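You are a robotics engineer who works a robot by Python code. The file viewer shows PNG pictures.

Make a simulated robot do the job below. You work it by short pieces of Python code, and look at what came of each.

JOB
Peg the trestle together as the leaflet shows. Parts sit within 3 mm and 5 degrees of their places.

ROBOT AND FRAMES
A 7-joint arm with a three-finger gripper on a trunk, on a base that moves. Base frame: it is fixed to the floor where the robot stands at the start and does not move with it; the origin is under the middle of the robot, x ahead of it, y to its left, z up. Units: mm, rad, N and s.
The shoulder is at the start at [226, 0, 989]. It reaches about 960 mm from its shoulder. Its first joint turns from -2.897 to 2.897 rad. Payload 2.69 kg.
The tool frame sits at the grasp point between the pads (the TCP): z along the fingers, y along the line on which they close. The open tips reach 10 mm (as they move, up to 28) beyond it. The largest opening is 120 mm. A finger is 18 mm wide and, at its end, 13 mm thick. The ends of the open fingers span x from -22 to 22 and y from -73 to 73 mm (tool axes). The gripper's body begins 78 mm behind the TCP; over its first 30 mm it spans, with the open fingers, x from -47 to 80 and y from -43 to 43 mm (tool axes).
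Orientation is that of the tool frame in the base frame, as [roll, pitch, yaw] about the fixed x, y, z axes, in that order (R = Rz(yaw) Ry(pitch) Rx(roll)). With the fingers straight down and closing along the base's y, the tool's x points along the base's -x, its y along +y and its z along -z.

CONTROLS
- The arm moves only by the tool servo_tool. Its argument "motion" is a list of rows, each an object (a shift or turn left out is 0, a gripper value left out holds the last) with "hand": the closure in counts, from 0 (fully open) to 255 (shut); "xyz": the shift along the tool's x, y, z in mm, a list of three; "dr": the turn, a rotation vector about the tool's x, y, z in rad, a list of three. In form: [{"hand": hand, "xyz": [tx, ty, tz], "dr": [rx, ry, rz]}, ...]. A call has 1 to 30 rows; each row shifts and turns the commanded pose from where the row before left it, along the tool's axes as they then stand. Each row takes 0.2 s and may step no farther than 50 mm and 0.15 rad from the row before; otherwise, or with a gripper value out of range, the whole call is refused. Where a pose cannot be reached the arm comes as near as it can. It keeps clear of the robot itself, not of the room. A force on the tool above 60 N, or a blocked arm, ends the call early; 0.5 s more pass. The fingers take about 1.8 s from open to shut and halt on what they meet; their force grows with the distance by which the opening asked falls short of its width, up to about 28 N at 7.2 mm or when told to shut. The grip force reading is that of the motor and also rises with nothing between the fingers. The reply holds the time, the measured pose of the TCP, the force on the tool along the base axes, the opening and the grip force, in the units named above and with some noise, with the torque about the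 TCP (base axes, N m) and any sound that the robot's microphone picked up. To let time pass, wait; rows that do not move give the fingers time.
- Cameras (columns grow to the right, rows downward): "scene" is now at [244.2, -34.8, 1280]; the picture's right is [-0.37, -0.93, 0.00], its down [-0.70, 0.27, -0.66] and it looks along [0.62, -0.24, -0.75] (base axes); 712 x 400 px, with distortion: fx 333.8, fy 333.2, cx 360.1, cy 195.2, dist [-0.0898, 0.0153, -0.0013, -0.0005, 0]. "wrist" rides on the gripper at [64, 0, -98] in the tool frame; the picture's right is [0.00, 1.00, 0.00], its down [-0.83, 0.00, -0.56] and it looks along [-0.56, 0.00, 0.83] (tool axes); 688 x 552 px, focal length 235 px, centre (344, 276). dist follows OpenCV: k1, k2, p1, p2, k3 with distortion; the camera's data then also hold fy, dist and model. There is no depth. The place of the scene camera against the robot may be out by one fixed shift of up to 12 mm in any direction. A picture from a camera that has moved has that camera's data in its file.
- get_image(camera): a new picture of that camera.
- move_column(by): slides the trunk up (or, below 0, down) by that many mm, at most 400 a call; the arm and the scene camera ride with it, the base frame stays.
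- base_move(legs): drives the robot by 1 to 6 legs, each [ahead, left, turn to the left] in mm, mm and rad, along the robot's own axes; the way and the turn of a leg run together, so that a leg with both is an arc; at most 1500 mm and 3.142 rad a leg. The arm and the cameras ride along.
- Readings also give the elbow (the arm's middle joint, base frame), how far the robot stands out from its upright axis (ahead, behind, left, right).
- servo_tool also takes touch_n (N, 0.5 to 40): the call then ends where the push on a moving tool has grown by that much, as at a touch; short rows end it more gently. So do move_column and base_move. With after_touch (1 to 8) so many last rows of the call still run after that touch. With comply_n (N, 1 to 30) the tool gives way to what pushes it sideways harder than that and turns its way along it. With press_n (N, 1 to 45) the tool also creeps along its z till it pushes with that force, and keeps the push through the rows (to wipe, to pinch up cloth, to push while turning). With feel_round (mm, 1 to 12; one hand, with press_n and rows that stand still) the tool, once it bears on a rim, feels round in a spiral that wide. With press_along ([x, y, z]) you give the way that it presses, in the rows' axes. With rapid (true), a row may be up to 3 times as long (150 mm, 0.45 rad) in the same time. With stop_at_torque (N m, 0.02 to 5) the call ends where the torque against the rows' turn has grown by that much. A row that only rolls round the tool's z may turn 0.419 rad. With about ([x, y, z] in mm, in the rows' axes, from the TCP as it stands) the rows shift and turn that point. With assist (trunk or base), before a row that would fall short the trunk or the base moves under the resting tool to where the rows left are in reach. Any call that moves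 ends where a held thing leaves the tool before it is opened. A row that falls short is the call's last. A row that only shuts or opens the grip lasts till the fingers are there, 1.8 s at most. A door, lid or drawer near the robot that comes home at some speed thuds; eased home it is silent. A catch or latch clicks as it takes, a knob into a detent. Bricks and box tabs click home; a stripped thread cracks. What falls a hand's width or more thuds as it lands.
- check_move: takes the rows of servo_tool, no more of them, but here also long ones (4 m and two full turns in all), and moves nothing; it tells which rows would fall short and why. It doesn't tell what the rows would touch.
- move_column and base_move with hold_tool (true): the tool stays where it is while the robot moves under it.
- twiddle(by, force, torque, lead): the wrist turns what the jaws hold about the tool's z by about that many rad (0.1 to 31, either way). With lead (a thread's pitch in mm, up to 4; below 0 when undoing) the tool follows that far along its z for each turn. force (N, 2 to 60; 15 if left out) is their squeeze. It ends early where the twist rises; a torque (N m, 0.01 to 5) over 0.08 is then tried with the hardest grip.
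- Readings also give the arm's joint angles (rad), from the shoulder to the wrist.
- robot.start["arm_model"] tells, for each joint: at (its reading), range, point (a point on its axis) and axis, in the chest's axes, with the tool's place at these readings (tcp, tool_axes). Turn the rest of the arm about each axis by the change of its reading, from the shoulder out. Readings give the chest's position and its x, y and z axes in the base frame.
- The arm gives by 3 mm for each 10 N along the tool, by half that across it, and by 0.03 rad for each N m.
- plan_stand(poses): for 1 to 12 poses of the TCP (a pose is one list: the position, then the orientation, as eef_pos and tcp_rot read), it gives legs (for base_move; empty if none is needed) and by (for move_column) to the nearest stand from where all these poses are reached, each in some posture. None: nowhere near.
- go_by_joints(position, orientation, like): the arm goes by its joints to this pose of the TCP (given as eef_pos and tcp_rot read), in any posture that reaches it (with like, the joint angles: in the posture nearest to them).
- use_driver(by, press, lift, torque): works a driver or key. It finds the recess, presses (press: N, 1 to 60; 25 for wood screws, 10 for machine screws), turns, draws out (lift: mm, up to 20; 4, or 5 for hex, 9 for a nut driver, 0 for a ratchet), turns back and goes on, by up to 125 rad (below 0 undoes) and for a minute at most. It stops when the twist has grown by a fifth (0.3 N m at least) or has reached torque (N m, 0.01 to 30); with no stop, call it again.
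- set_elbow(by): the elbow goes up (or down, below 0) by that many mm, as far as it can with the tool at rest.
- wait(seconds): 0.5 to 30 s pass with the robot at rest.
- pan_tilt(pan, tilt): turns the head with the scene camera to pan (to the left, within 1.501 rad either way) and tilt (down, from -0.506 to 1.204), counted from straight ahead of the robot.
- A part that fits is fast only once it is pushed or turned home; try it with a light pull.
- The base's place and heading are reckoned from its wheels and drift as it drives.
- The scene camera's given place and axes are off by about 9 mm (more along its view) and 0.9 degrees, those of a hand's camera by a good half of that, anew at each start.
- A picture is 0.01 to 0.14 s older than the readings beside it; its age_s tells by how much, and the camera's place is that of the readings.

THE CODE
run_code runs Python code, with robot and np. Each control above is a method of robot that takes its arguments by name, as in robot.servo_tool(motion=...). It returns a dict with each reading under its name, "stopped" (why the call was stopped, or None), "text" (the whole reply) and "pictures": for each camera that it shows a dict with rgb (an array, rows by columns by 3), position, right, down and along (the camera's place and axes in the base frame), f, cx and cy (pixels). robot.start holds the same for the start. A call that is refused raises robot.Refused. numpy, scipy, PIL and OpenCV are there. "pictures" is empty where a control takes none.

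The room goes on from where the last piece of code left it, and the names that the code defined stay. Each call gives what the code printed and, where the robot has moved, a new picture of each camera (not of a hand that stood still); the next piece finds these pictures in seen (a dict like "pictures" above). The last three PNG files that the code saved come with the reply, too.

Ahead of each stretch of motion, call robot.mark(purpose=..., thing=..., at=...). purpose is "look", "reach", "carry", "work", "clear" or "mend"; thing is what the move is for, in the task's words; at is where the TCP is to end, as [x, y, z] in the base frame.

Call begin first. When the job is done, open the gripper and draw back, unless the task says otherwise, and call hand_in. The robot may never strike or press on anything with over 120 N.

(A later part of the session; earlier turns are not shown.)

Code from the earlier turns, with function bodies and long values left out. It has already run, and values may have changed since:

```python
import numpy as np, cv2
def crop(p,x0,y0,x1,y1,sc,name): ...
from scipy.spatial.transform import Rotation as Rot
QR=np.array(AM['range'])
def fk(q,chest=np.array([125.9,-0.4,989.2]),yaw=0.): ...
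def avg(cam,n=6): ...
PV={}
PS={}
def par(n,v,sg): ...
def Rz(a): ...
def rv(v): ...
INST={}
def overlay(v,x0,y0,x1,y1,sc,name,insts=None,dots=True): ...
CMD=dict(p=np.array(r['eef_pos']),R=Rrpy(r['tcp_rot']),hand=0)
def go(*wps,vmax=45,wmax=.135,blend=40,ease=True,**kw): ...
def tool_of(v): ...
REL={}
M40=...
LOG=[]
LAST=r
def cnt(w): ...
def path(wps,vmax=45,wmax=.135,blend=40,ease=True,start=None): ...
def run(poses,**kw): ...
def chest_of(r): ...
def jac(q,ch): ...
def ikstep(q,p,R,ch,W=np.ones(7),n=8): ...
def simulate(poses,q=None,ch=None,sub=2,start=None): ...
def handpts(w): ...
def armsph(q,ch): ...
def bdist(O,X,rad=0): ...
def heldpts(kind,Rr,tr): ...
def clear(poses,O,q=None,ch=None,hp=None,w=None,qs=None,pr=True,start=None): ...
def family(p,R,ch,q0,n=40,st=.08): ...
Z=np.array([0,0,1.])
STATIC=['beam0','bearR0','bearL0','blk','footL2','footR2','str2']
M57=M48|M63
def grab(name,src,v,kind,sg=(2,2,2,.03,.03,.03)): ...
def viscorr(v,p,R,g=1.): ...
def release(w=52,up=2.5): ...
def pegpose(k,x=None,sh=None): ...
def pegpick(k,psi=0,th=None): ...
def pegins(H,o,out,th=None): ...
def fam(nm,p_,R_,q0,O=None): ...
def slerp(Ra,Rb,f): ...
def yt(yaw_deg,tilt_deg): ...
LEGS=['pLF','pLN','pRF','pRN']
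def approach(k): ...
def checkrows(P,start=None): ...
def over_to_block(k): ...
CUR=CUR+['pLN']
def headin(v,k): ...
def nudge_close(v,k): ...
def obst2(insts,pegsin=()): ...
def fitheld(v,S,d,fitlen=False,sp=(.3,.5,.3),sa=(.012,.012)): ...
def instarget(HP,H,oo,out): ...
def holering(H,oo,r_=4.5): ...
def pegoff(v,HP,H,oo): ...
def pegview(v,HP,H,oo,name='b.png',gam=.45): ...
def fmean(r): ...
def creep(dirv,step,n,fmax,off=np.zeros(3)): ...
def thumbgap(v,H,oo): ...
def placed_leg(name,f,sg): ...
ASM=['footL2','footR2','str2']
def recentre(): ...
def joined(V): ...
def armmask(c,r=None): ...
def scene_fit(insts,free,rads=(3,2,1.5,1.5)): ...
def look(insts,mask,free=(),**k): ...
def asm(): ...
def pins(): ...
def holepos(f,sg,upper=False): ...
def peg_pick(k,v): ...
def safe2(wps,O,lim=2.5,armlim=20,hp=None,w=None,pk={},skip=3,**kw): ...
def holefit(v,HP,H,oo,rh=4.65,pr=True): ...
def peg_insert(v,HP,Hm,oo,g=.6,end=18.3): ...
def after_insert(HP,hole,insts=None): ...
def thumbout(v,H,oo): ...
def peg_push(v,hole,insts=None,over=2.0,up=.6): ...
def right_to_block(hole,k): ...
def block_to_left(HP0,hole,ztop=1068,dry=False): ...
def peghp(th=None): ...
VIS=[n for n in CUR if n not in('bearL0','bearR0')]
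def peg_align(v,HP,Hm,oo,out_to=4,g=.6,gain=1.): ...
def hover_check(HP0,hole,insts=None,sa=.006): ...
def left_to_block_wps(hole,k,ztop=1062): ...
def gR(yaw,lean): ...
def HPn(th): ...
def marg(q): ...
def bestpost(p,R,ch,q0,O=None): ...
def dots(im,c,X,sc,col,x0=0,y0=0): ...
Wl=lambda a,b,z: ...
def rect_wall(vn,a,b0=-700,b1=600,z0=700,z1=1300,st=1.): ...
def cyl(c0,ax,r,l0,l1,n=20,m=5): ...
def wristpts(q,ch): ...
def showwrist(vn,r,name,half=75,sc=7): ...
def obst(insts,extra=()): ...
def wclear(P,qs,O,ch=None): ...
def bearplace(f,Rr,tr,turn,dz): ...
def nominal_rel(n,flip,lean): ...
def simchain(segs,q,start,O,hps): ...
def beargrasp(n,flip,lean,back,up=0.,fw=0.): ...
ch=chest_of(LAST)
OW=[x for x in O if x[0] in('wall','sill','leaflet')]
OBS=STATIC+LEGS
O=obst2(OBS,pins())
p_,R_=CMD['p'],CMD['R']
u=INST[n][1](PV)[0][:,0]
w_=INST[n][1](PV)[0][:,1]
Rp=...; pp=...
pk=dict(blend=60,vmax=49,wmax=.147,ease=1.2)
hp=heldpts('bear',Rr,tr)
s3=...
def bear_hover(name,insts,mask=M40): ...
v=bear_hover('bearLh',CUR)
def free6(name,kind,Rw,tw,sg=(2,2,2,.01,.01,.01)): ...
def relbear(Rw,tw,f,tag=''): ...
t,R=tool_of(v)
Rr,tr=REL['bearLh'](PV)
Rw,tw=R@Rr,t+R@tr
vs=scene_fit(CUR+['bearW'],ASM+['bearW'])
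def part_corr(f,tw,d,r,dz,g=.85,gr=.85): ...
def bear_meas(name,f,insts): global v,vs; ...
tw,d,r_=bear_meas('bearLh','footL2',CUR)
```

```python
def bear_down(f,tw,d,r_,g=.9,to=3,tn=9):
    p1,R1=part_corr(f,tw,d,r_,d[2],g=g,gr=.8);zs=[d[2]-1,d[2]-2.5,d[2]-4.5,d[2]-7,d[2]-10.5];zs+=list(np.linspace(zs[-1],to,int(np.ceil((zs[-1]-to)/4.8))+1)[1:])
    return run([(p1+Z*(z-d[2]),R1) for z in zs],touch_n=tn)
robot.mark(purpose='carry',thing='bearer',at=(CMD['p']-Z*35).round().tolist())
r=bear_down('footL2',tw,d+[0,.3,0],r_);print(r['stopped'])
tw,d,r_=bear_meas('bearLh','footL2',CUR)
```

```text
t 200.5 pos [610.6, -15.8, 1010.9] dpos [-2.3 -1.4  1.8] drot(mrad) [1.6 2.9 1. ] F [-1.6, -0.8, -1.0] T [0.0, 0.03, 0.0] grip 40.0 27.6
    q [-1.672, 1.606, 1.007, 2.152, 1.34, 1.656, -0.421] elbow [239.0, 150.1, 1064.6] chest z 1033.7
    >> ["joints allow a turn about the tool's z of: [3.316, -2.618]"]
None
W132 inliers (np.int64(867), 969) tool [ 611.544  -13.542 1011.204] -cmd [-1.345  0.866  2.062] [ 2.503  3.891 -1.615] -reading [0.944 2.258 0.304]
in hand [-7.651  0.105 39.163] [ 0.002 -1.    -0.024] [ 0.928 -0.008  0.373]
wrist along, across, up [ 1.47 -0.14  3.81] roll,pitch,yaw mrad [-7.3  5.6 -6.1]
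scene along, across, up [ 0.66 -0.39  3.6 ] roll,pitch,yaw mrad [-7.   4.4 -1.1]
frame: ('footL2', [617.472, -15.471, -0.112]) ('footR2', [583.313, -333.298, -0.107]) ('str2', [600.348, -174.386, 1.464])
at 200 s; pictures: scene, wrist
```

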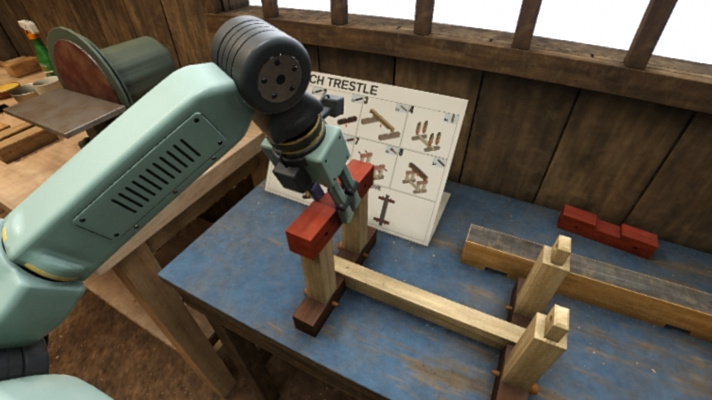

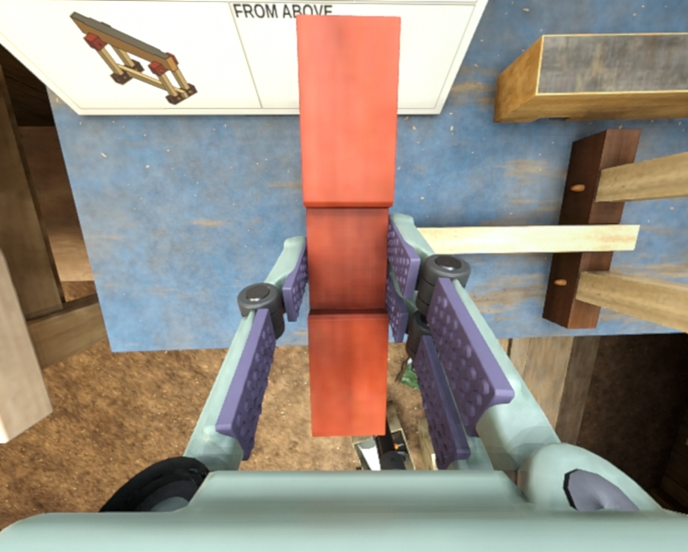

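```python
def bear_seat(f,tw,d,r_,over=2.5):
    p1,R1=part_corr(f,tw,d,r_,d[2],g=.6,gr=.5);zs=[d[2]-2.2,-over*.2,-over*.65,-over,-over,-over]
    return run([(p1+Z*(z-d[2]),R1) for z in zs],touch_n=15)
robot.mark(purpose='work',thing='bearer',at=(CMD['p']-Z*4).round().tolist())
r=bear_seat('footL2',tw,d,r_);print(r['stopped'])
tw,d,r_=bear_meas('bearLh','footL2',CUR)
```

```text
t 201.8 pos [609.4, -15.3, 1008.3] dpos [-2.8 -1.   5.4] drot(mrad) [ 3.7 -3.8 -0.6] F [0.7, -1.5, 8.7] T [0.08, 0.06, 0.01] grip 40.0 27.3
    q [-1.681, 1.597, 1.009, 2.168, 1.354, 1.648, -0.422] elbow [232.7, 146.7, 1059.3] chest z 1033.8
    >> ['mean force: [0.88, -0.62, 8.91]', "joints allow a turn about the tool's z of: [3.316, -2.618]"]
None
W134 inliers (np.int64(869), 967) tool [ 610.185  -13.605 1009.124] -cmd [-1.968  0.718  6.2  ] [ 6.084 -3.876 -2.529] -reading [0.785 1.695 0.824]
in hand [-7.732  0.13  39.068] [ 0.001 -1.    -0.022] [ 0.925 -0.007  0.381]
wrist along, across, up [ 0.12 -0.06  1.85] roll,pitch,yaw mrad [-1.7  3.7 -6.1]
scene along, across, up [-0.43 -0.42  1.63] roll,pitch,yaw mrad [-1.5  2.4  0. ]
frame: ('footL2', [617.178, -15.366, -0.112]) ('footR2', [583.338, -333.332, -0.107]) ('str2', [600.23, -174.352, 1.465])
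at 202 s; pictures: scene, wrist
```

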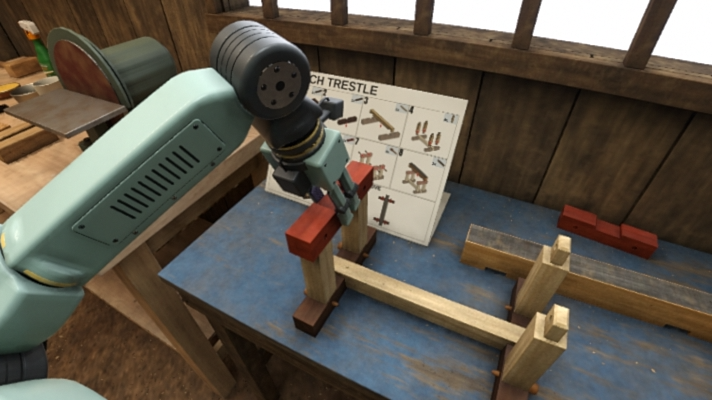

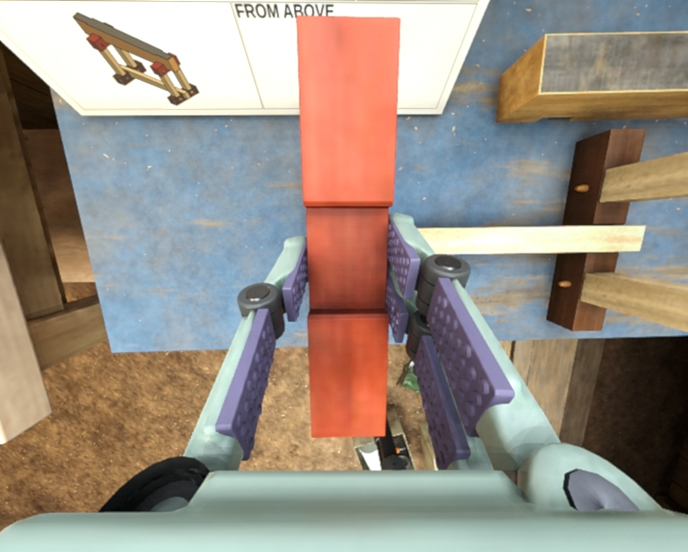

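```python
print(PV['foot'],PV['tilt'],PV['zt'],'top z',tw[2]+PV['bear'][2])
crop(avg('scene',10),270,150,390,290,8,'a.png')
O=obst2(OBS,pins())
Rw,tw=INST['bearW'][1](PV)
def onlegs(name,f,Rw,tw):
    x,y,a=PV[f];d,r=relbear(Rw,tw,f);par(name,[d[0],d[1],d[2],r[0],0,r[2]],(.7,.7,.3,.004,.002,.006))
    def fn(V,vw=None):
        x,y,a=V[f];F=Rz(a);return F@rv(V[name][3:]),np.array([x,y,V['zt'][0]+V['foot'][2]+130])+F@V[name][:3]
    INST[name]=('bear',fn)
onlegs('bearL','footL2',Rw,tw);PV['bearL'][:]=[-.1,-.2,1.7,0,0,-.002];PS['bearL'][0][:]=PV['bearL']
STATIC.append('bearL');OBS=STATIC+LEGS;CUR.append('bearL');VIS.append('bearL');O=obst2(OBS,pins())
p0,R0=CMD['p'],CMD['R'];n='bearR0'
for flip,turn in[(0,0),(0,1),(1,0),(1,1)]:
    lean=.35
    pg,Rg=beargrasp(n,flip,lean,.09);ph,Rh=beargrasp(n,flip,lean,.23,up=48,fw=4);Rr_,tr_=nominal_rel(n,flip,lean)
    s1=[(p0+Z*50,None),(p0+[25,-50,85],slerp(R0,Rh,.1)),([770,-370,1060],slerp(R0,Rh,.75)),(ph,Rh)]
    pp,Rp=bearplace('footR2',Rr_,tr_,turn,41);print('flip',flip,'turn',turn,Rp[:,0].round(2),Rp[:,2].round(2))
    s3=[(pg+[-8,0,12],None),(pg+[-70,10,60],None),([760,-450,1045],slerp(Rg,Rp,.4)),(pp+[35,-20,25],slerp(Rg,Rp,.95)),(pp,Rp)]
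    simchain([s1,[(pg,Rg)],s3,[(pp-Z*41,Rp)]],LAST['joint angles'],(p0,R0,cnt(54)),O,[None,None,(n,heldpts('bear',Rr_,tr_)),None])
```

```text
[239.497  39.924  39.345  30.989  13.936  28.827  16.685] [ 0. -0.] [798.845] top z 1009.2710244123185
 along, across, up [-0.43 -0.42  1.63] roll,pitch,yaw mrad [-1.5  2.4  0. ]
flip 0 turn 0 [-0.93  0.1   0.34] [-0.34  0.04 -0.94]
    n 20 {'fing': (11.7, 'bearL', 0), 'body': (31.4, 'wall', 18), 'jl': (0.31, 'j6', 1), 'ikerr': (-0.0, '', 0)} wrist (20.4, 'sill', 19) [-0.17  1.59  1.38  1.01  1.5   1.36  0.99]
    n 6 {'fing': (2.4, 'table', 4), 'body': (16.0, 'wall', 4), 'jl': (0.58, 'j6', 2), 'ikerr': (-0.0, '', 0)} wrist (7.7, 'sill', 1) [-0.04  1.54  1.39  0.72  1.45  1.43  1.12]
    n 18 {'fing': (27.7, 'table', 0), 'body': (41.3, 'wall', 0), 'held': (11.0, 'pRN', 16), 'jl': (0.0, 'j6', 9), 'ikerr': (-0.0, '', 0)} wrist (12.8, 'sill', 0) [-0.66  1.86  1.18  1.8   0.83  1.99  1.87]
    n 5 {'fing': (25.6, 'pRF', 3), 'body': (64.4, 'pRF', 3), 'jl': (0.06, 'j6', 0), 'ikerr': (-0.0, '', 0)} wrist (227.3, 'sill', 0) [-0.67  1.81  1.23  1.86  0.89  1.93  1.87]
flip 0 turn 1 [ 0.93 -0.1   0.34] [ 0.34 -0.04 -0.94]
    n 20 {'fing': (11.7, 'bearL', 0), 'body': (31.4, 'wall', 18), 'jl': (0.31, 'j6', 1), 'ikerr': (-0.0, '', 0)} wrist (20.4, 'sill', 19) [-0.17  1.59  1.38  1.01  1.5   1.36  0.99]
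    n 6 {'fing': (2.4, 'table', 4), 'body': (16.0, 'wall', 4), 'jl': (0.58, 'j6', 2), 'ikerr': (-0.0, '', 0)} wrist (7.7, 'sill', 1) [-0.04  1.54  1.39  0.72  1.45  1.43  1.12]
    n 19 {'fing': (28.1, 'table', 0), 'body': (41.9, 'wall', 0), 'held': (11.0, 'pRN', 17), 'jl': (0.12, 'j2', 13), 'ikerr': (-0.0, '', 0)} wrist (12.7, 'sill', 0) [-0.96  2.03  0.97  2.29  1.18  1.6  -1.38]
    n 5 {'fing': (25.6, 'pRN', 3), 'body': (64.4, 'pRN', 3), 'jl': (0.15, 'j2', 0), 'ikerr': (-0.0, '', 0)} wrist (365.9, 'leaflet', 4) [-0.96  2.    1.05  2.37  1.26  1.53 -1.42]
flip 1 turn 0 [ 0.93 -0.1  -0.34] [-0.34  0.04 -0.94]
    n 20 {'fing': (11.0, 'bearL', 0), 'body': (31.4, 'wall', 18), 'jl': (0.1, 'j2', 8), 'ikerr': (-0.0, '', 0)} wrist (21.1, 'sill', 19) [-0.18  1.77  1.71  1.01  1.15  1.18 -2.11]
    n 6 {'fing': (5.5, 'bearR0', 1), 'body': (16.0, 'wall', 4), 'jl': (0.44, 'j2', 0), 'ikerr': (-0.0, '', 0)} wrist (8.9, 'sill', 1) [-0.04  1.67  1.73  0.72  1.1   1.31 -1.98]
    n 18 {'fing': (32.2, 'table', 0), 'body': (41.3, 'wall', 0), 'held': (11.0, 'pRN', 16), 'jl': (0.04, 'j6', 12), 'ikerr': (-0.0, '', 0)} wrist (14.0, 'sill', 0) [-0.68  1.91  1.22  1.8   0.81  1.95 -1.24]
    n 5 {'fing': (25.6, 'pRF', 3), 'body': (64.4, 'pRF', 3), 'jl': (0.1, 'j6', 0), 'ikerr': (-0.0, '', 0)} wrist (227.1, 'sill', 0) [-0.69  1.86  1.27  1.86  0.87  1.89 -1.23]
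flip 1 turn 1 [-0.93  0.1  -0.34] [ 0.34 -0.04 -0.94]
    n 20 {'fing': (11.0, 'bearL', 0), 'body': (31.4, 'wall', 18), 'jl': (0.1, 'j2', 8), 'ikerr': (-0.0, '', 0)} wrist (21.1, 'sill', 19) [-0.18  1.77  1.71  1.01  1.15  1.18 -2.11]
    n 6 {'fing': (5.5, 'bearR0', 1), 'body': (16.0, 'wall', 4), 'jl': (0.44, 'j2', 0), 'ikerr': (-0.0, '', 0)} wrist (8.9, 'sill', 1) [-0.04  1.67  1.73  0.72  1.1   1.31 -1.98]
    n 19 {'fing': (32.6, 'table', 0), 'body': (41.9, 'wall', 0), 'held': (11.0, 'pRN', 17), 'jl': (0.0, 'j2', 6), 'ikerr': (-0.2818, '', 11)} wrist (13.8, 'sill', 0) [-2.86  2.16  0.39  2.57  0.23  1.13 -3.  ]
    n 5 {'fing': (25.6, 'pRN', 3), 'body': (64.4, 'pRN', 3), 'jl': (0.0, 'j1', 0), 'ikerr': (-0.1761, '', 3)} wrist (494.2, 'leaflet', 2) [-2.86  2.16  0.4   2.57  0.24  1.14 -3.  ]
at 202 s; pictures: a.png
```

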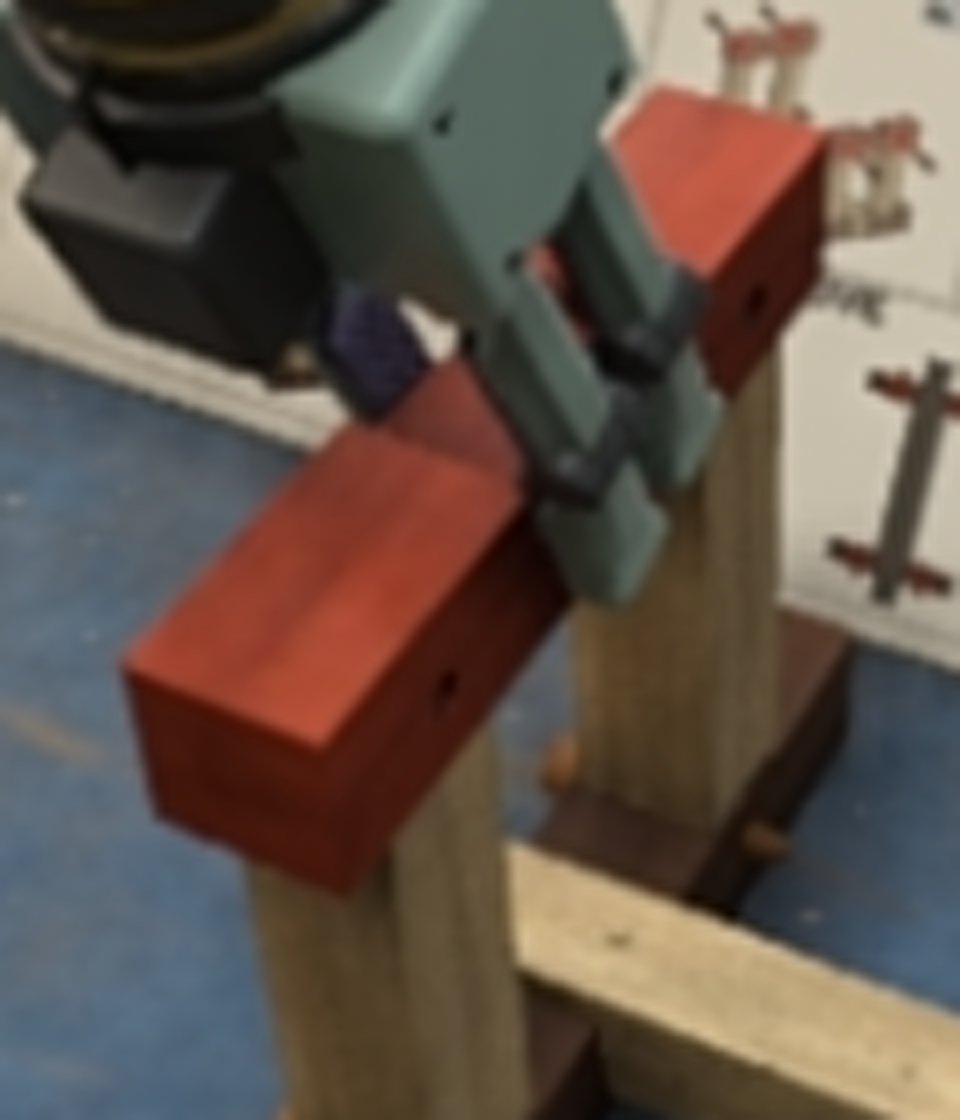

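```python
n='bearR0';flip,lean=0,.38
pg,Rg=beargrasp(n,flip,lean,.095);ph,Rh=beargrasp(n,flip,lean,.30,up=36,fw=1);pm,Rm_=beargrasp(n,flip,lean,.2,up=8,fw=0);Rr_,tr_=nominal_rel(n,flip,lean)
Rw0=INST[n][1](PV)[0];u=Rw0[:,0];w_=Rw0[:,1]
s1=[(p0+Z*50,None),(p0+[25,-50,85],slerp(R0,Rh,.1)),([765,-370,1055],slerp(R0,Rh,.72)),(ph+[-45,20,65],Rh),(ph,Rh)]
pp,Rp=bearplace('footR2',Rr_,tr_,1,41)
s3=[(pg+w_*10+Z*11,rv(-u*.08)@Rg),(pg+w_*70+Z*60,rv(-u*.08)@Rg),([765,-450,1045],slerp(Rg,Rp,.4)),(pp+[35,-20,28],slerp(Rg,Rp,.95)),(pp+Z*10,Rp),(pp,Rp)]
simchain([s1,[(pm,Rm_),(pg,Rg)],s3],LAST['joint angles'],(p0,R0,cnt(55)),O,[None,None,(n,heldpts('bear',Rr_,tr_))])
P=path([(pm,Rm_),(pg,Rg)],vmax=14,ease=1.5,blend=15,start=(ph,Rh,cnt(55)));qs=simulate(P,np.array([-0.17,1.59,1.38,1.01,1.5,1.36,0.99]),start=(ph,Rh))
print([(bdist(OW,wristpts(q,ch))[0],bdist(O,handpts(55)[0]@x[1].T+x[0])[:2]) for (q,e_),x in zip(qs,P)])
```

```text
n 20 {'fing': (8.5, 'bearR0', 18), 'body': (33.3, 'wall', 18), 'jl': (0.31, 'j6', 1), 'ikerr': (-0.0, '', 0)} wrist (32.3, 'sill', 19) [-0.23  1.56  1.38  1.1   1.54  1.27  0.97]
    n 6 {'fing': (2.4, 'table', 4), 'body': (16.0, 'wall', 4), 'jl': (0.59, 'j6', 4), 'ikerr': (-0.0, '', 0)} wrist (19.9, 'wall', 5) [-0.06  1.53  1.38  0.74  1.44  1.42  1.13]
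    n 19 {'fing': (18.5, 'table', 0), 'body': (39.6, 'wall', 0), 'held': (11.0, 'pRN', 17), 'jl': (0.11, 'j2', 13), 'ikerr': (-0.0, '', 0)} wrist (22.1, 'sill', 0) [-0.97  2.04  0.96  2.31  1.2   1.58 -1.39]
[(26.4, (4.3, 'bearR0')), (23.3, (3.8, 'bearR0')), (21.9, (4.5, 'bearR0')), (22.3, (4.8, 'table')), (22.3, (3.2, 'table')), (20.1, (2.4, 'table'))]
at 202 s; pictures: none, as the robot has not moved
```

```python
robot.mark(purpose='clear',thing='bearer',at=(CMD['p']+Z*50).round().tolist())
release(57.5,4.0);p0=CMD['p']
s1=[(p0+Z*50,None),(p0+[25,-50,85],slerp(R0,Rh,.1)),([765,-370,1055],slerp(R0,Rh,.72)),(ph+[-45,20,65],Rh),(ph+[0,0,2],Rh)]
pk=dict(blend=55,vmax=49,wmax=.147,ease=1.3)
P=path(s1,**pk);qs=simulate(P,start=(CMD['p'],CMD['R']));print(wclear(P,qs,O));checkrows(P)
robot.mark(purpose='reach',thing='bearer',at=pg.round().tolist())
safe2(s1,O,armlim=8,pk=pk,skip=2)
v=look(['bearR0','beam0'],M57,free=['bearR0']);print(PV['bearR0']);overlay(v,0,0,688,552,1.5 and 2,'a.png')
```

```text
t 202.7 pos [609.5, -13.3, 1008.6] dpos [-2.7  1.   1.7] drot(mrad) [ 4.1 -0.8 -1.6] F [-0.3, -0.1, -0.7] T [0.01, 0.0, -0.02] grip 57.6 0.1
    q [-1.679, 1.6, 1.011, 2.164, 1.353, 1.651, -0.422] elbow [233.8, 148.7, 1061.9] chest z 1033.7
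    >> ['mean force: [-0.13, -0.52, -0.1]', "joints allow a turn about the tool's z of: [3.316, -2.618]"]
(31.9, 'sill', 20)
   check: every row is in reach
  n 19 {'fing': (9.7, 'bearR0', 18), 'body': (33.3, 'wall', 18), 'arm': (1.2, 'bearL', 11), 'jl': (0.31, 'j6', 0), 'ikerr': (-0.0, '', 0)} maxdq 0.16 
     q [-0.23   1.561  1.382  1.103  1.537  1.272  0.973] elbow [ 603. -162. 1037.]
Traceback (most recent call last):
  File "code115", line 7, in <module>
    safe2(s1,O,armlim=8,pk=pk,skip=2)
    ~~~~~^^^^^^^^^^^^^^^^^^^^^^^^^^^^
  File "code73", line 6, in safe2
    if bad or res['ikerr'][0]<-2e-3: raise RuntimeError('not clear: %s'%bad)
                                     ^^^^^^^^^^^^^^^^^^^^^^^^^^^^^^^^^^^^^^^
RuntimeError: not clear: ['arm']
at 203 s; pictures: scene, wrist
```

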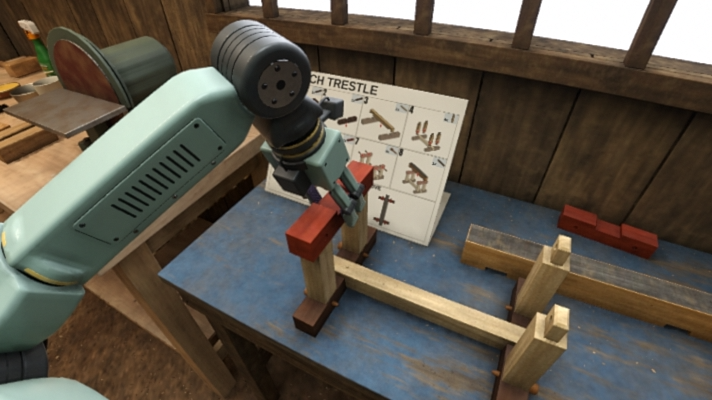

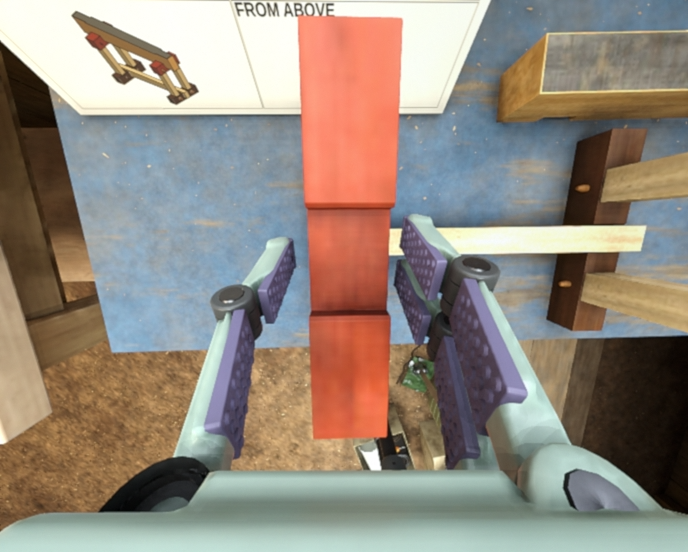

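```python
OF=[x for x in O if x[0] in LEGS+['bearL','beam0']]
def armrep(P,q,start,tag=''):
    qs=simulate(P,q,start=start);d=[bdist(OF,armsph(x,ch)[:-5,:3],armsph(x,ch)[:-5,3])[0] for x,e_ in qs];m=[marg(x) for x,e_ in qs]
    i=int(np.argmin(d));print(tag,'n',len(P),'min',d[i],'at',i,fk(qs[i][0],ch)[2][3].round(),'end',d[-1],fk(qs[-1][0],ch)[2][3].round(),'jl',np.round(min(m),2),'wrist',wclear(P,qs,O)[:2],'ik',round(max(e_ for x,e_ in qs),4));return qs
q=np.array(LAST['joint angles']);F=family(CMD['p'],CMD['R'],ch,q);print([(round(fk(x,ch)[2][3][2]),round(marg(x)[0],2)) for x in F])
for flip in(0,1):
    pg,Rg=beargrasp(n,flip,lean,.095);ph,Rh=beargrasp(n,flip,lean,.30,up=36,fw=1);pm,Rm_=beargrasp(n,flip,lean,.2,up=8,fw=0)
    for zt_ in(1055,1100):
        s1=[(p0+Z*50,None),(p0+[25,-50,zt_-970],slerp(R0,Rh,.1)),([765,-370,zt_],slerp(R0,Rh,.72)),(ph+[-45,20,65],Rh),(ph,Rh),(pm,Rm_),(pg,Rg)]
        P=path(s1,**pk)
        for ez in(1062,1120,1170):
            q0=min(F,key=lambda x:abs(fk(x,ch)[2][3][2]-ez));armrep(P,q0,(CMD['p'],CMD['R']),(flip,zt_,ez))
```

```text
[(970, np.float64(0.02)), (981, np.float64(0.07)), (994, np.float64(0.12)), (1007, np.float64(0.16)), (1020, np.float64(0.21)), (1034, np.float64(0.26)), (1048, np.float64(0.31)), (1062, np.float64(0.36)), (1077, np.float64(0.41)), (1092, np.float64(0.41)), (1107, np.float64(0.41)), (1122, np.float64(0.39)), (1137, np.float64(0.34)), (1152, np.float64(0.3)), (1167, np.float64(0.25)), (1181, np.float64(0.21)), (1196, np.float64(0.16)), (1210, np.float64(0.12)), (1223, np.float64(0.07)), (1236, np.float64(0.03))]
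(0, 1055, 1062) n 22 min -0.3 at 12 [ 564.  -52. 1093.] end 23.0 [ 606. -223. 1027.] jl [0.31 6.  ] wrist (19.9, 'wall') ik 0.0
(0, 1055, 1120) n 22 min 24.9 at 13 [ 573.  -80. 1109.] end 28.7 [ 606. -222. 1039.] jl [0.25 2.  ] wrist (20.1, 'wall') ik 0.0
(0, 1055, 1170) n 22 min 32.7 at 21 [ 606. -221. 1048.] end 32.7 [ 606. -221. 1048.] jl [0.13 2.  ] wrist (20.3, 'wall') ik 0.0
(0, 1100, 1062) n 23 min 12.7 at 13 [ 567.  -61. 1103.] end 23.4 [ 606. -223. 1028.] jl [0.28 6.  ] wrist (19.9, 'wall') ik 0.0
(0, 1100, 1120) n 23 min 29.2 at 22 [ 606. -222. 1040.] end 29.2 [ 606. -222. 1040.] jl [0.18 2.  ] wrist (20.1, 'wall') ik 0.0
(0, 1100, 1170) n 23 min 33.2 at 22 [ 606. -221. 1049.] end 33.2 [ 606. -221. 1049.] jl [0.08 2.  ] wrist (20.4, 'wall') ik 0.0
(1, 1055, 1062) n 22 min 39.0 at 21 [ 605. -222. 1062.] end 39.0 [ 605. -222. 1062.] jl [0.11 2.  ] wrist (21.0, 'wall') ik 0.0
(1, 1055, 1120) n 22 min 44.3 at 21 [ 603. -225. 1075.] end 44.3 [ 603. -225. 1075.] jl [0. 2.] wrist (21.7, 'wall') ik 0.0
(1, 1055, 1170) n 22 min 44.3 at 21 [ 603. -225. 1075.] end 44.3 [ 603. -225. 1075.] jl [0. 2.] wrist (21.7, 'wall') ik 0.0
(1, 1100, 1062) n 23 min 41.5 at 22 [ 604. -224. 1068.] end 41.5 [ 604. -224. 1068.] jl [0.02 2.  ] wrist (21.3, 'wall') ik 0.0
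(1, 1100, 1120) n 23 min 42.6 at 22 [ 604. -224. 1071.] end 42.6 [ 604. -224. 1071.] jl [0. 2.] wrist (21.4, 'wall') ik 0.0
(1, 1100, 1170) n 23 min 42.6 at 22 [ 604. -224. 1071.] end 42.6 [ 604. -224. 1071.] jl [0. 2.] wrist (21.4, 'wall') ik 0.0
at 203 s; pictures: none, as the robot has not moved
```

```python
import time
data=[]
for l in LOG:
    if l['r']['stopped'] or len(l['poses'])<6: continue
    q0=np.array(l['start'][2]);q1=np.array(l['r']['joint angles'])
    if np.abs(q1-q0).max()>.25: data.append((l['start'],l['poses'],q1,chest_of(l['r'])))
print(len(data))
def nullv(q,ch):
    J=jac(q,ch)[2].copy();J[:3]/=1000;return np.linalg.svd(J)[2][-1]
QM=QR.mean(1);QH=(QR[:,1]-QR[:,0])/2
def sim2(poses,q,ch,start,prm):
    k1,m0,k2,pw=prm;q=np.array(q,float);p0,R0=start;out=[]
    for w in poses:
        for a in(.5,1.):
            g=k1*(np.maximum(0,1-(q-QR[:,0])/m0)**pw-np.maximum(0,1-(QR[:,1]-q)/m0)**pw)+k2*(QM-q)/QH
            nv=nullv(q,ch);q=q+nv*(nv@g)
            q,e=ikstep(np.clip(q,QR[:,0],QR[:,1]),p0+a*(w[0]-p0),R0@rv(a*Rot.from_matrix(R0.T@w[1]).as_rotvec()),ch,n=4)
        p0,R0=w[0],w[1];out.append((q.copy(),e))
    return out
def errs(prm):
    E=[]
    for st,P_,q1,c_ in data:
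        qe=sim2(P_,st[2],c_,st[:2],prm)[-1][0];nv=nullv(q1,c_);nv*=np.sign(nv[1]);E.append(nv@(qe-q1))
    return np.array(E)
t0=time.time()
for prm in[(0,.4,0,1),(.05,.4,0,1),(0,.4,.01,1)]:
    E=errs(prm);print(prm,round(np.sqrt((E**2).mean()),3),E.round(2).tolist(),round(time.time()-t0,1))
```

```text
21
(0, 0.4, 0, 1) 0.227 [-0.15, 0.02, 0.04, 0.22, 0.01, 0.23, -0.01, -0.44, -0.08, -0.09, -0.03, 0.08, -0.09, 0.22, -0.21, 0.2, -0.5, 0.02, -0.52, 0.26, -0.16] 1.3
(0.05, 0.4, 0, 1) 0.102 [-0.07, -0.06, -0.08, -0.07, -0.08, -0.0, -0.09, -0.12, 0.07, -0.06, 0.04, 0.03, -0.07, 0.06, -0.02, 0.06, -0.26, -0.01, -0.27, 0.06, -0.07] 2.6
(0, 0.4, 0.01, 1) 0.215 [-0.16, -0.04, -0.03, 0.15, 0.01, 0.24, 0.04, -0.39, -0.09, -0.12, -0.07, 0.07, -0.11, 0.19, -0.22, 0.17, -0.48, -0.0, -0.5, 0.23, -0.16] 3.9
at 203 s; pictures: none, as the robot has not moved
```

```python
for prm in[(.05,.6,0,1),(.1,.4,0,1),(.1,.6,0,2),(.1,1.,0,2),(.2,.6,0,2),(.05,1.,0,1),(.3,.4,0,2),(.1,2.,0,4),(.2,.3,0,1),(.025,1.,0,1),(.2,1.,0,4)]:
    E=errs(prm);print(prm,round(np.sqrt((E**2).mean()),3),E.round(2).tolist())
```

```text
(0.05, 0.6, 0, 1) 0.116 [-0.09, -0.05, -0.08, -0.19, -0.2, 0.0, 0.11, -0.12, 0.07, -0.11, 0.0, 0.03, -0.1, 0.06, -0.07, 0.08, -0.24, -0.0, -0.23, 0.09, -0.03]
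(0.1, 0.4, 0, 1) 0.093 [-0.03, -0.1, -0.07, -0.18, -0.14, -0.08, -0.08, -0.07, 0.2, -0.11, 0.13, 0.02, -0.0, 0.09, 0.04, 0.08, -0.06, -0.01, -0.08, -0.07, 0.03]
(0.1, 0.6, 0, 2) 0.093 [-0.06, -0.08, -0.09, -0.2, -0.2, -0.05, 0.02, -0.08, 0.15, -0.11, 0.07, 0.01, -0.02, 0.09, 0.02, 0.08, -0.08, -0.01, -0.1, -0.03, 0.0]
(0.1, 1.0, 0, 2) 0.12 [-0.07, -0.08, -0.09, -0.28, -0.1, -0.04, 0.35, -0.07, 0.11, -0.14, 0.02, -0.01, -0.06, 0.03, -0.01, 0.02, -0.12, -0.06, -0.12, -0.02, 0.03]
(0.2, 0.6, 0, 2) 0.145 [-0.01, -0.11, -0.06, -0.34, -0.28, -0.1, 0.1, -0.07, 0.28, -0.19, 0.16, 0.02, 0.05, 0.14, 0.05, 0.12, 0.07, 0.01, 0.05, -0.11, 0.1]
(0.05, 1.0, 0, 1) 0.148 [-0.11, -0.04, -0.08, -0.14, -0.07, 0.09, 0.34, -0.12, -0.03, -0.09, -0.07, -0.0, -0.14, 0.01, -0.14, 0.04, -0.32, -0.09, -0.31, 0.07, -0.07]
(0.3, 0.4, 0, 2) 0.106 [-0.0, -0.12, -0.07, -0.14, -0.08, -0.09, -0.12, -0.08, 0.25, -0.08, 0.14, 0.04, 0.08, 0.16, 0.06, 0.14, 0.07, 0.02, 0.04, -0.1, 0.02]
(0.1, 2.0, 0, 4) 0.13 [-0.08, -0.11, -0.11, -0.25, -0.07, -0.03, 0.38, -0.09, 0.06, -0.14, -0.03, -0.03, -0.09, 0.01, -0.04, 0.0, -0.18, -0.08, -0.18, -0.05, 0.01]
(0.2, 0.3, 0, 1) 0.093 [-0.01, -0.12, -0.11, -0.08, 0.01, -0.09, -0.11, -0.08, 0.22, -0.02, 0.1, 0.03, 0.08, 0.15, 0.06, 0.13, 0.05, 0.02, 0.03, -0.09, -0.03]
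(0.025, 1.0, 0, 1) 0.168 [-0.13, -0.01, -0.04, -0.0, -0.07, 0.16, 0.18, -0.22, -0.06, -0.08, -0.07, 0.04, -0.13, 0.12, -0.18, 0.12, -0.4, -0.04, -0.41, 0.16, -0.12]
(0.2, 1.0, 0, 4) 0.13 [-0.02, -0.11, -0.07, -0.31, -0.2, -0.09, 0.19, -0.07, 0.23, -0.17, 0.12, 0.02, 0.04, 0.14, 0.05, 0.12, 0.04, 0.0, 0.02, -0.1, 0.08]
at 203 s; pictures: none, as the robot has not moved
```

```python
ENS=[(0,.4,0,1),(.08,.4,0,1),(.2,.3,0,1),(.15,.6,0,2)]
def armens(P,q,start,tag='',OF_=None):
    out=[];OF_=OF_ or OF
    for prm in ENS:
        qs=sim2(P,q,ch,start,prm);d=[bdist(OF_,armsph(x,ch)[:-5,:3],armsph(x,ch)[:-5,3])[0] for x,e_ in qs];i=int(np.argmin(d))
        out.append('%.0f@%d end z%d jl%.2f ik%.3f'%(d[i],i,fk(qs[-1][0],ch)[2][3][2],min(marg(x)[0] for x,e_ in qs),max(e_ for x,e_ in qs)))
    print(tag,len(P),' | '.join(out));return qs
for flip in(0,1):
    pg,Rg=beargrasp(n,flip,lean,.095);ph,Rh=beargrasp(n,flip,lean,.30,up=36,fw=1);pm,Rm_=beargrasp(n,flip,lean,.2,up=8,fw=0)
    for zt_,fr,xy in((1055,.72,[765,-370]),(1110,.72,[765,-370]),(1110,.4,[765,-400]),(1110,.4,[740,-450])):
        s1=[(p0+Z*50,None),(p0+[25,-50,zt_-980],slerp(R0,Rh,.05)),([*xy,zt_],slerp(R0,Rh,fr)),(ph+[-45,20,65],Rh),(ph,Rh),(pm,Rm_),(pg,Rg)]
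        P=path(s1,**pk)
        for ez in(1062,1150):
            q0=min(F,key=lambda x:abs(fk(x,ch)[2][3][2]-ez));armens(P,q0,(CMD['p'],CMD['R']),(flip,zt_,fr,xy,ez))
```

```text
(0, 1055, 0.72, [765, -370], 1062) 22 -0@12 end z1027 jl0.32 ik0.000 | 2@12 end z1027 jl0.34 ik0.000 | -0@12 end z1027 jl0.32 ik0.000 | -4@12 end z1024 jl0.35 ik0.000
(0, 1055, 0.72, [765, -370], 1150) 22 31@21 end z1044 jl0.17 ik0.000 | 12@13 end z1032 jl0.23 ik0.000 | 17@13 end z1035 jl0.23 ik0.000 | 0@12 end z1026 jl0.26 ik0.000
(0, 1110, 0.72, [765, -370], 1062) 24 14@14 end z1027 jl0.28 ik0.000 | 9@14 end z1024 jl0.29 ik0.000 | 15@14 end z1028 jl0.28 ik0.000 | 6@14 end z1023 jl0.28 ik0.000
(0, 1110, 0.72, [765, -370], 1150) 24 32@23 end z1046 jl0.10 ik0.000 | 15@14 end z1028 jl0.19 ik0.000 | 16@14 end z1029 jl0.20 ik0.000 | 8@14 end z1023 jl0.21 ik0.000
(0, 1110, 0.4, [765, -400], 1062) 26 25@25 end z1032 jl0.16 ik0.000 | 14@16 end z1023 jl0.21 ik0.000 | 14@16 end z1023 jl0.23 ik0.000 | 12@16 end z1020 jl0.21 ik0.000
(0, 1110, 0.4, [765, -400], 1150) 26 31@25 end z1044 jl0.00 ik0.000 | 18@16 end z1026 jl0.14 ik0.000 | 15@16 end z1024 jl0.18 ik0.000 | 12@16 end z1021 jl0.19 ik0.000
(0, 1110, 0.4, [740, -450], 1062) 27 26@26 end z1034 jl0.10 ik0.000 | 20@17 end z1023 jl0.18 ik0.000 | 19@17 end z1021 jl0.22 ik0.000 | 18@17 end z1019 jl0.19 ik0.000
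(0, 1110, 0.4, [740, -450], 1150) 27 30@26 end z1042 jl0.00 ik0.000 | 22@26 end z1025 jl0.12 ik0.000 | 20@17 end z1022 jl0.18 ik0.000 | 19@17 end z1020 jl0.17 ik0.000
(1, 1055, 0.72, [765, -370], 1062) 22 38@21 end z1060 jl0.13 ik0.000 | 31@21 end z1044 jl0.20 ik0.000 | 30@21 end z1043 jl0.22 ik0.000 | 28@13 end z1037 jl0.21 ik0.000
(1, 1055, 0.72, [765, -370], 1150) 22 44@21 end z1074 jl0.00 ik0.000 | 34@21 end z1050 jl0.09 ik0.000 | 31@21 end z1044 jl0.16 ik0.000 | 28@21 end z1038 jl0.16 ik0.000
(1, 1110, 0.72, [765, -370], 1062) 23 41@22 end z1068 jl0.01 ik0.000 | 31@22 end z1044 jl0.11 ik0.000 | 28@22 end z1037 jl0.18 ik0.000 | 27@22 end z1035 jl0.13 ik0.000
(1, 1110, 0.72, [765, -370], 1150) 23 42@22 end z1069 jl0.00 ik0.000 | 33@22 end z1049 jl0.03 ik0.000 | 28@22 end z1038 jl0.12 ik0.000 | 28@22 end z1036 jl0.10 ik0.000
(1, 1110, 0.4, [765, -400], 1062) 25 40@24 end z1064 jl0.00 ik0.000 | 27@24 end z1036 jl0.10 ik0.000 | 24@24 end z1028 jl0.18 ik0.000 | 24@24 end z1030 jl0.12 ik0.000
(1, 1110, 0.4, [765, -400], 1150) 25 40@24 end z1064 jl0.00 ik0.000 | 30@24 end z1041 jl0.02 ik0.000 | 24@24 end z1029 jl0.13 ik0.000 | 24@24 end z1030 jl0.10 ik0.000
(1, 1110, 0.4, [740, -450], 1062) 26 38@25 end z1060 jl0.00 ik0.000 | 27@25 end z1034 jl0.08 ik0.000 | 22@25 end z1025 jl0.17 ik0.000 | 23@25 end z1027 jl0.11 ik0.000
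(1, 1110, 0.4, [740, -450], 1150) 26 38@25 end z1060 jl0.00 ik0.000 | 29@25 end z1039 jl0.01 ik0.000 | 22@25 end z1026 jl0.12 ik0.000 | 23@25 end z1028 jl0.09 ik0.000
at 203 s; pictures: none, as the robot has not moved
```

```python
flip=1
for lean in(.33,.38):
    pg,Rg=beargrasp(n,flip,lean,.095);ph,Rh=beargrasp(n,flip,lean,.30,up=36,fw=1);pm,Rm_=beargrasp(n,flip,lean,.2,up=8,fw=0);Rr_,tr_=nominal_rel(n,flip,lean)
    s1=[(p0+Z*50,None),(p0+[25,-50,80],slerp(R0,Rh,.1)),([765,-365,1060],slerp(R0,Rh,.8)),(ph+[-45,20,65],Rh),(ph,Rh)]
    P=path(s1,**pk)+path([(pm,Rm_),(pg,Rg)],vmax=14,ease=1.5,blend=15,start=(ph,Rh,cnt(57)));qs=armens(P,q,(CMD['p'],CMD['R']),lean);print('   wrist',wclear(P,qs,O))
    pp,Rp=bearplace('footR2',Rr_,tr_,0,41)
    s3=[(pg+w_*10+Z*11,rv(-u*.08)@Rg),(pg+w_*70+Z*60,rv(-u*.08)@Rg),([765,-450,1045],slerp(Rg,Rp,.4)),(pp+[35,-20,24],slerp(Rg,Rp,.95)),(pp+Z*10,Rp),(pp,Rp)]
    P3=path(s3,start=(pg,Rg,255),**pk);qs3=armens(P3,qs[-1][0],(pg,Rg),'carry');print('   wrist',wclear(P3,qs3,O),qs3[-1][0].round(2),bestpost(pp+Z*20,Rp,ch,qs3[-1][0]))
```

```text
0.33 27 35@26 end z1065 jl0.10 ik0.000 | 26@26 end z1047 jl0.19 ik0.000 | 26@26 end z1045 jl0.22 ik0.000 | 22@26 end z1039 jl0.20 ik0.000
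   wrist (17.8, 'sill', 24)
carry 18 35@0 end z1148 jl0.00 ik0.000 | 35@0 end z1173 jl0.00 ik0.000 | 35@0 end z1190 jl0.06 ik0.000 | 35@0 end z1183 jl0.02 ik0.000
   wrist (17.9, 'sill', 0) [-0.7   1.97  1.25  1.81  0.79  1.9  -1.19] (6, np.float64(0.11), 'j6', [-0.71, 2.04, 1.26, 1.77, 0.73, 1.9, -1.15], [505.0, -29.0, 1206.0])
0.38 27 39@26 end z1062 jl0.12 ik0.000 | 31@26 end z1044 jl0.20 ik0.000 | 31@26 end z1043 jl0.22 ik0.000 | 27@13 end z1037 jl0.21 ik0.000
   wrist (19.6, 'wall', 26)
carry 18 37@3 end z1155 jl0.00 ik0.000 | 37@3 end z1176 jl0.00 ik0.000 | 37@3 end z1191 jl0.04 ik0.000 | 37@3 end z1184 jl0.00 ik0.000
   wrist (22.4, 'sill', 0) [-0.69  1.97  1.28  1.78  0.75  1.92 -1.18] (5, np.float64(0.09), 'j6', [-0.7, 2.04, 1.29, 1.74, 0.7, 1.92, -1.14], [508.0, -34.0, 1207.0])
at 203 s; pictures: none, as the robot has not moved
```

```python
lean=.37
pg,Rg=beargrasp(n,flip,lean,.095);ph,Rh=beargrasp(n,flip,lean,.30,up=38,fw=1)
s1=[(p0+Z*50,None),(p0+[25,-50,80],slerp(R0,Rh,.1)),([765,-365,1060],slerp(R0,Rh,.8)),(ph+[-45,20,65],Rh),(ph,Rh)]
P=path(s1,**pk);checkrows(P)
robot.mark(purpose='reach',thing='bearer',at=pg.round().tolist())
safe2(s1,O,armlim=8,pk=pk,skip=2)
v=look(['bearR0','beam0'],M57,free=['bearR0']);print(PV['bearR0'])
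pg,Rg=beargrasp(n,flip,lean,.095);pm,Rm_=beargrasp(n,flip,lean,.2,up=8,fw=0);c1=viscorr(v,pm,Rm_,.75);c2=viscorr(v,pg+Z*.5,Rg,.7)
P=path([c1,c2],vmax=14,ease=1.5,blend=15);qs=armens(P,LAST['joint angles'],(CMD['p'],CMD['R']));print(wclear(P,qs,O));clear(P,O,qs=qs)
```

```text
check: every row is in reach
  n 19 {'fing': (14.5, 'wall', 18), 'body': (33.7, 'wall', 18), 'arm': (22.7, 'sill', 18), 'jl': (0.11, 'j2', 8), 'ikerr': (-0.0, '', 0)} maxdq 0.2 
     q [-0.231  1.768  1.72   1.103  1.191  1.075 -2.13 ] elbow [ 598. -163. 1099.]
t 207.2 pos [904.2, -507.5, 883.5] dpos [-2.8  0.7  0.6] drot(mrad) [ 8.2  0.1 -2.3] F [0.2, 0.7, 0.3] T [0.0, 0.01, -0.03] grip 57.6 0.0
    q [-0.246, 1.662, 1.545, 1.119, 1.386, 1.182, -2.171] elbow [602.9, -159.2, 1067.0] chest z 1034.7
    >> ["joints allow a turn about the tool's z of: [5.061, -0.873]"]
W136 inliers (np.int64(290), 325) tool [ 904.435 -506.011  882.089] -cmd [-2.581  2.164 -0.83 ] [ 8.209 -0.464 -2.184] -reading [ 0.235  1.489 -1.411]
[ 911.72  -517.504    1.369]
arm error [-2.581  2.164 -0.83 ] [ 8.209 -0.464 -2.184]
arm error [-2.581  2.164 -0.83 ] [ 8.209 -0.464 -2.184]
 6 27@5 end z1044 jl0.52 ik0.000 | 27@5 end z1044 jl0.52 ik0.000 | 27@5 end z1044 jl0.52 ik0.000 | 27@5 end z1043 jl0.52 ik0.000
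(19.3, 'wall', 5)
  n 6 {'fing': (4.5, 'bearR0', 2), 'body': (14.2, 'wall', 5), 'arm': (-3.9, 'sill', 5), 'jl': (0.52, 'j2', 0), 'ikerr': (-0.0, '', 0)} maxdq 0.1 
     q [-0.051  1.595  1.535  0.719  1.284  1.363 -1.996] elbow [ 605. -228. 1045.]
at 207 s; pictures: scene, wrist
```

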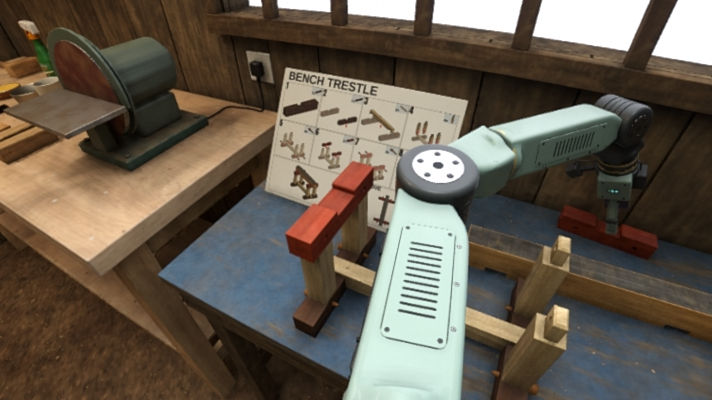

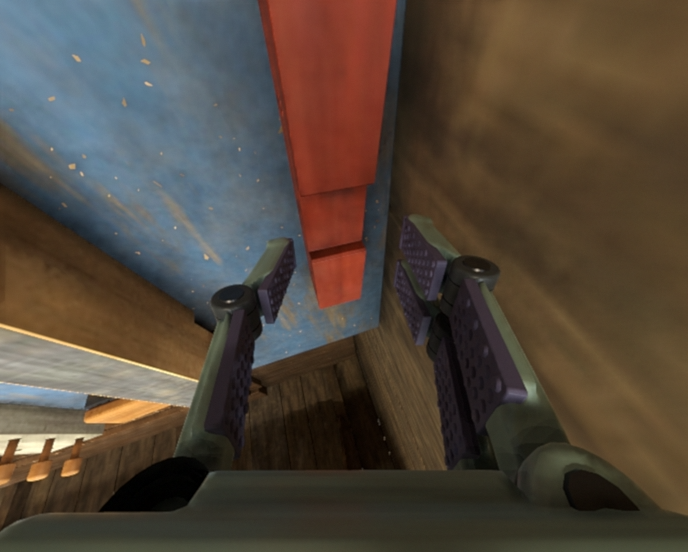

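```python
r=run(P)
v=look(['bearR0','beam0'],M57);t,R=tool_of(v);print('off in tool',R.T@(pg-t),Rot.from_matrix(R.T@Rg).as_rotvec()*1000)
qs=[(np.array(LAST['joint angles']),0)];print(wclear(None,qs,O))
```

```text
t 208.7 pos [910.3, -510.9, 838.5] dpos [-2.9  0.6 -1.9] drot(mrad) [ 4.9 -4.7 -2.2] F [-1.2, 0.5, 0.2] T [0.04, 0.02, -0.02] grip 57.6 0.1
    q [-0.068, 1.597, 1.546, 0.754, 1.283, 1.353, -2.011] elbow [608.0, -221.8, 1044.7] chest z 1034.7
    >> ["joints allow a turn about the tool's z of: [4.887, -1.047]"]
W137 inliers (np.int64(230), 276) tool [ 910.657 -510.293  837.995] -cmd [-2.582  1.158 -2.427] [ 4.382 -3.04  -3.649] -reading [ 0.357  0.607 -0.505]
off in tool [ 0.011  0.816 -1.369] [ 1.989  0.994 -2.963]
(22.4, 'wall', 0)
at 209 s; pictures: scene, wrist
```

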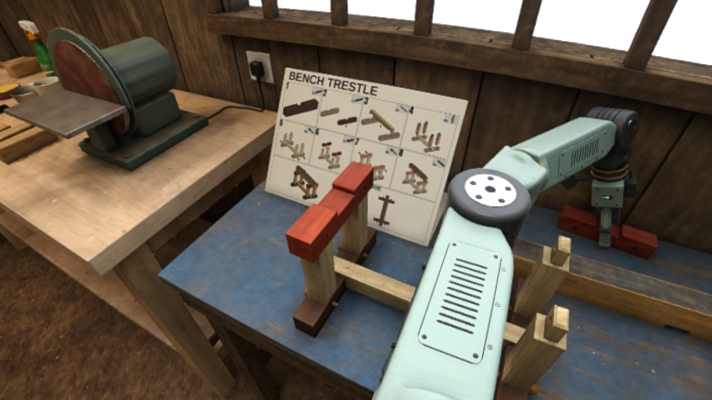

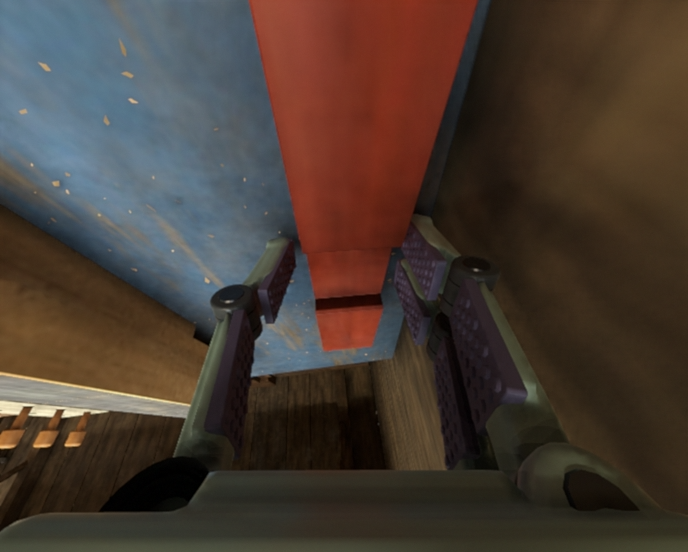

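```python
run([(CMD['p']+Z*.8,CMD['R'],cnt(44))]+[(CMD['p']+Z*.8,CMD['R'],255)]*3)
v=look(['beam0'],M40);print(LAST['grip_width'],LAST['contact_force'])
Rr,tr=grab('bearRh','bearR0',v,'bear',sg=(2,2,2,.08,.03,.03))
t,R=tool_of(v);print('world',Rot.from_matrix(Rz(-PV[n][2])@R@Rr).as_rotvec()*1000,t+R@tr-INST[n][1](PV)[1],'nominal',nominal_rel(n,1,lean))
overlay(v,200,0,500,400,3,'a.png')
```

```text
t 210.5 pos [909.0, -512.2, 839.9] dpos [-4.2 -0.7 -1.3] drot(mrad) [ 2.2  0.8 -3. ] F [0.8, 0.2, 1.1] T [-0.09, 0.04, -0.02] grip 39.8 27.2
    q [-0.066, 1.597, 1.543, 0.747, 1.278, 1.358, -2.009] elbow [606.7, -221.6, 1045.9] chest z 1034.7
    >> ['mean force: [0.01, 0.28, 0.25]', "joints allow a turn about the tool's z of: [4.887, -1.047]"]
W138 inliers (np.int64(62), 72) tool [ 909.581 -511.308  839.545] -cmd [-3.659  0.143 -1.677] [ 3.469  0.613 -2.972] -reading [ 0.581  0.892 -0.355]
39.8 [0.8, 0.2, 1.1]
bearRh in hand [ 7.827  0.061 39.208] 
 [[ 0.931  0.    -0.365]
 [ 0.009 -1.     0.023]
 [-0.365 -0.025 -0.931]]
world [-70.85   -1.924 -10.406] [ 0.122 -1.429  1.403] nominal (array([[ 0.932, -0.   , -0.362],
       [-0.   , -1.   ,  0.   ],
       [-0.362,  0.   , -0.932]]), array([ 6.674, -0.   , 37.55 ]))
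at 211 s; pictures: scene, wrist, a.png
```

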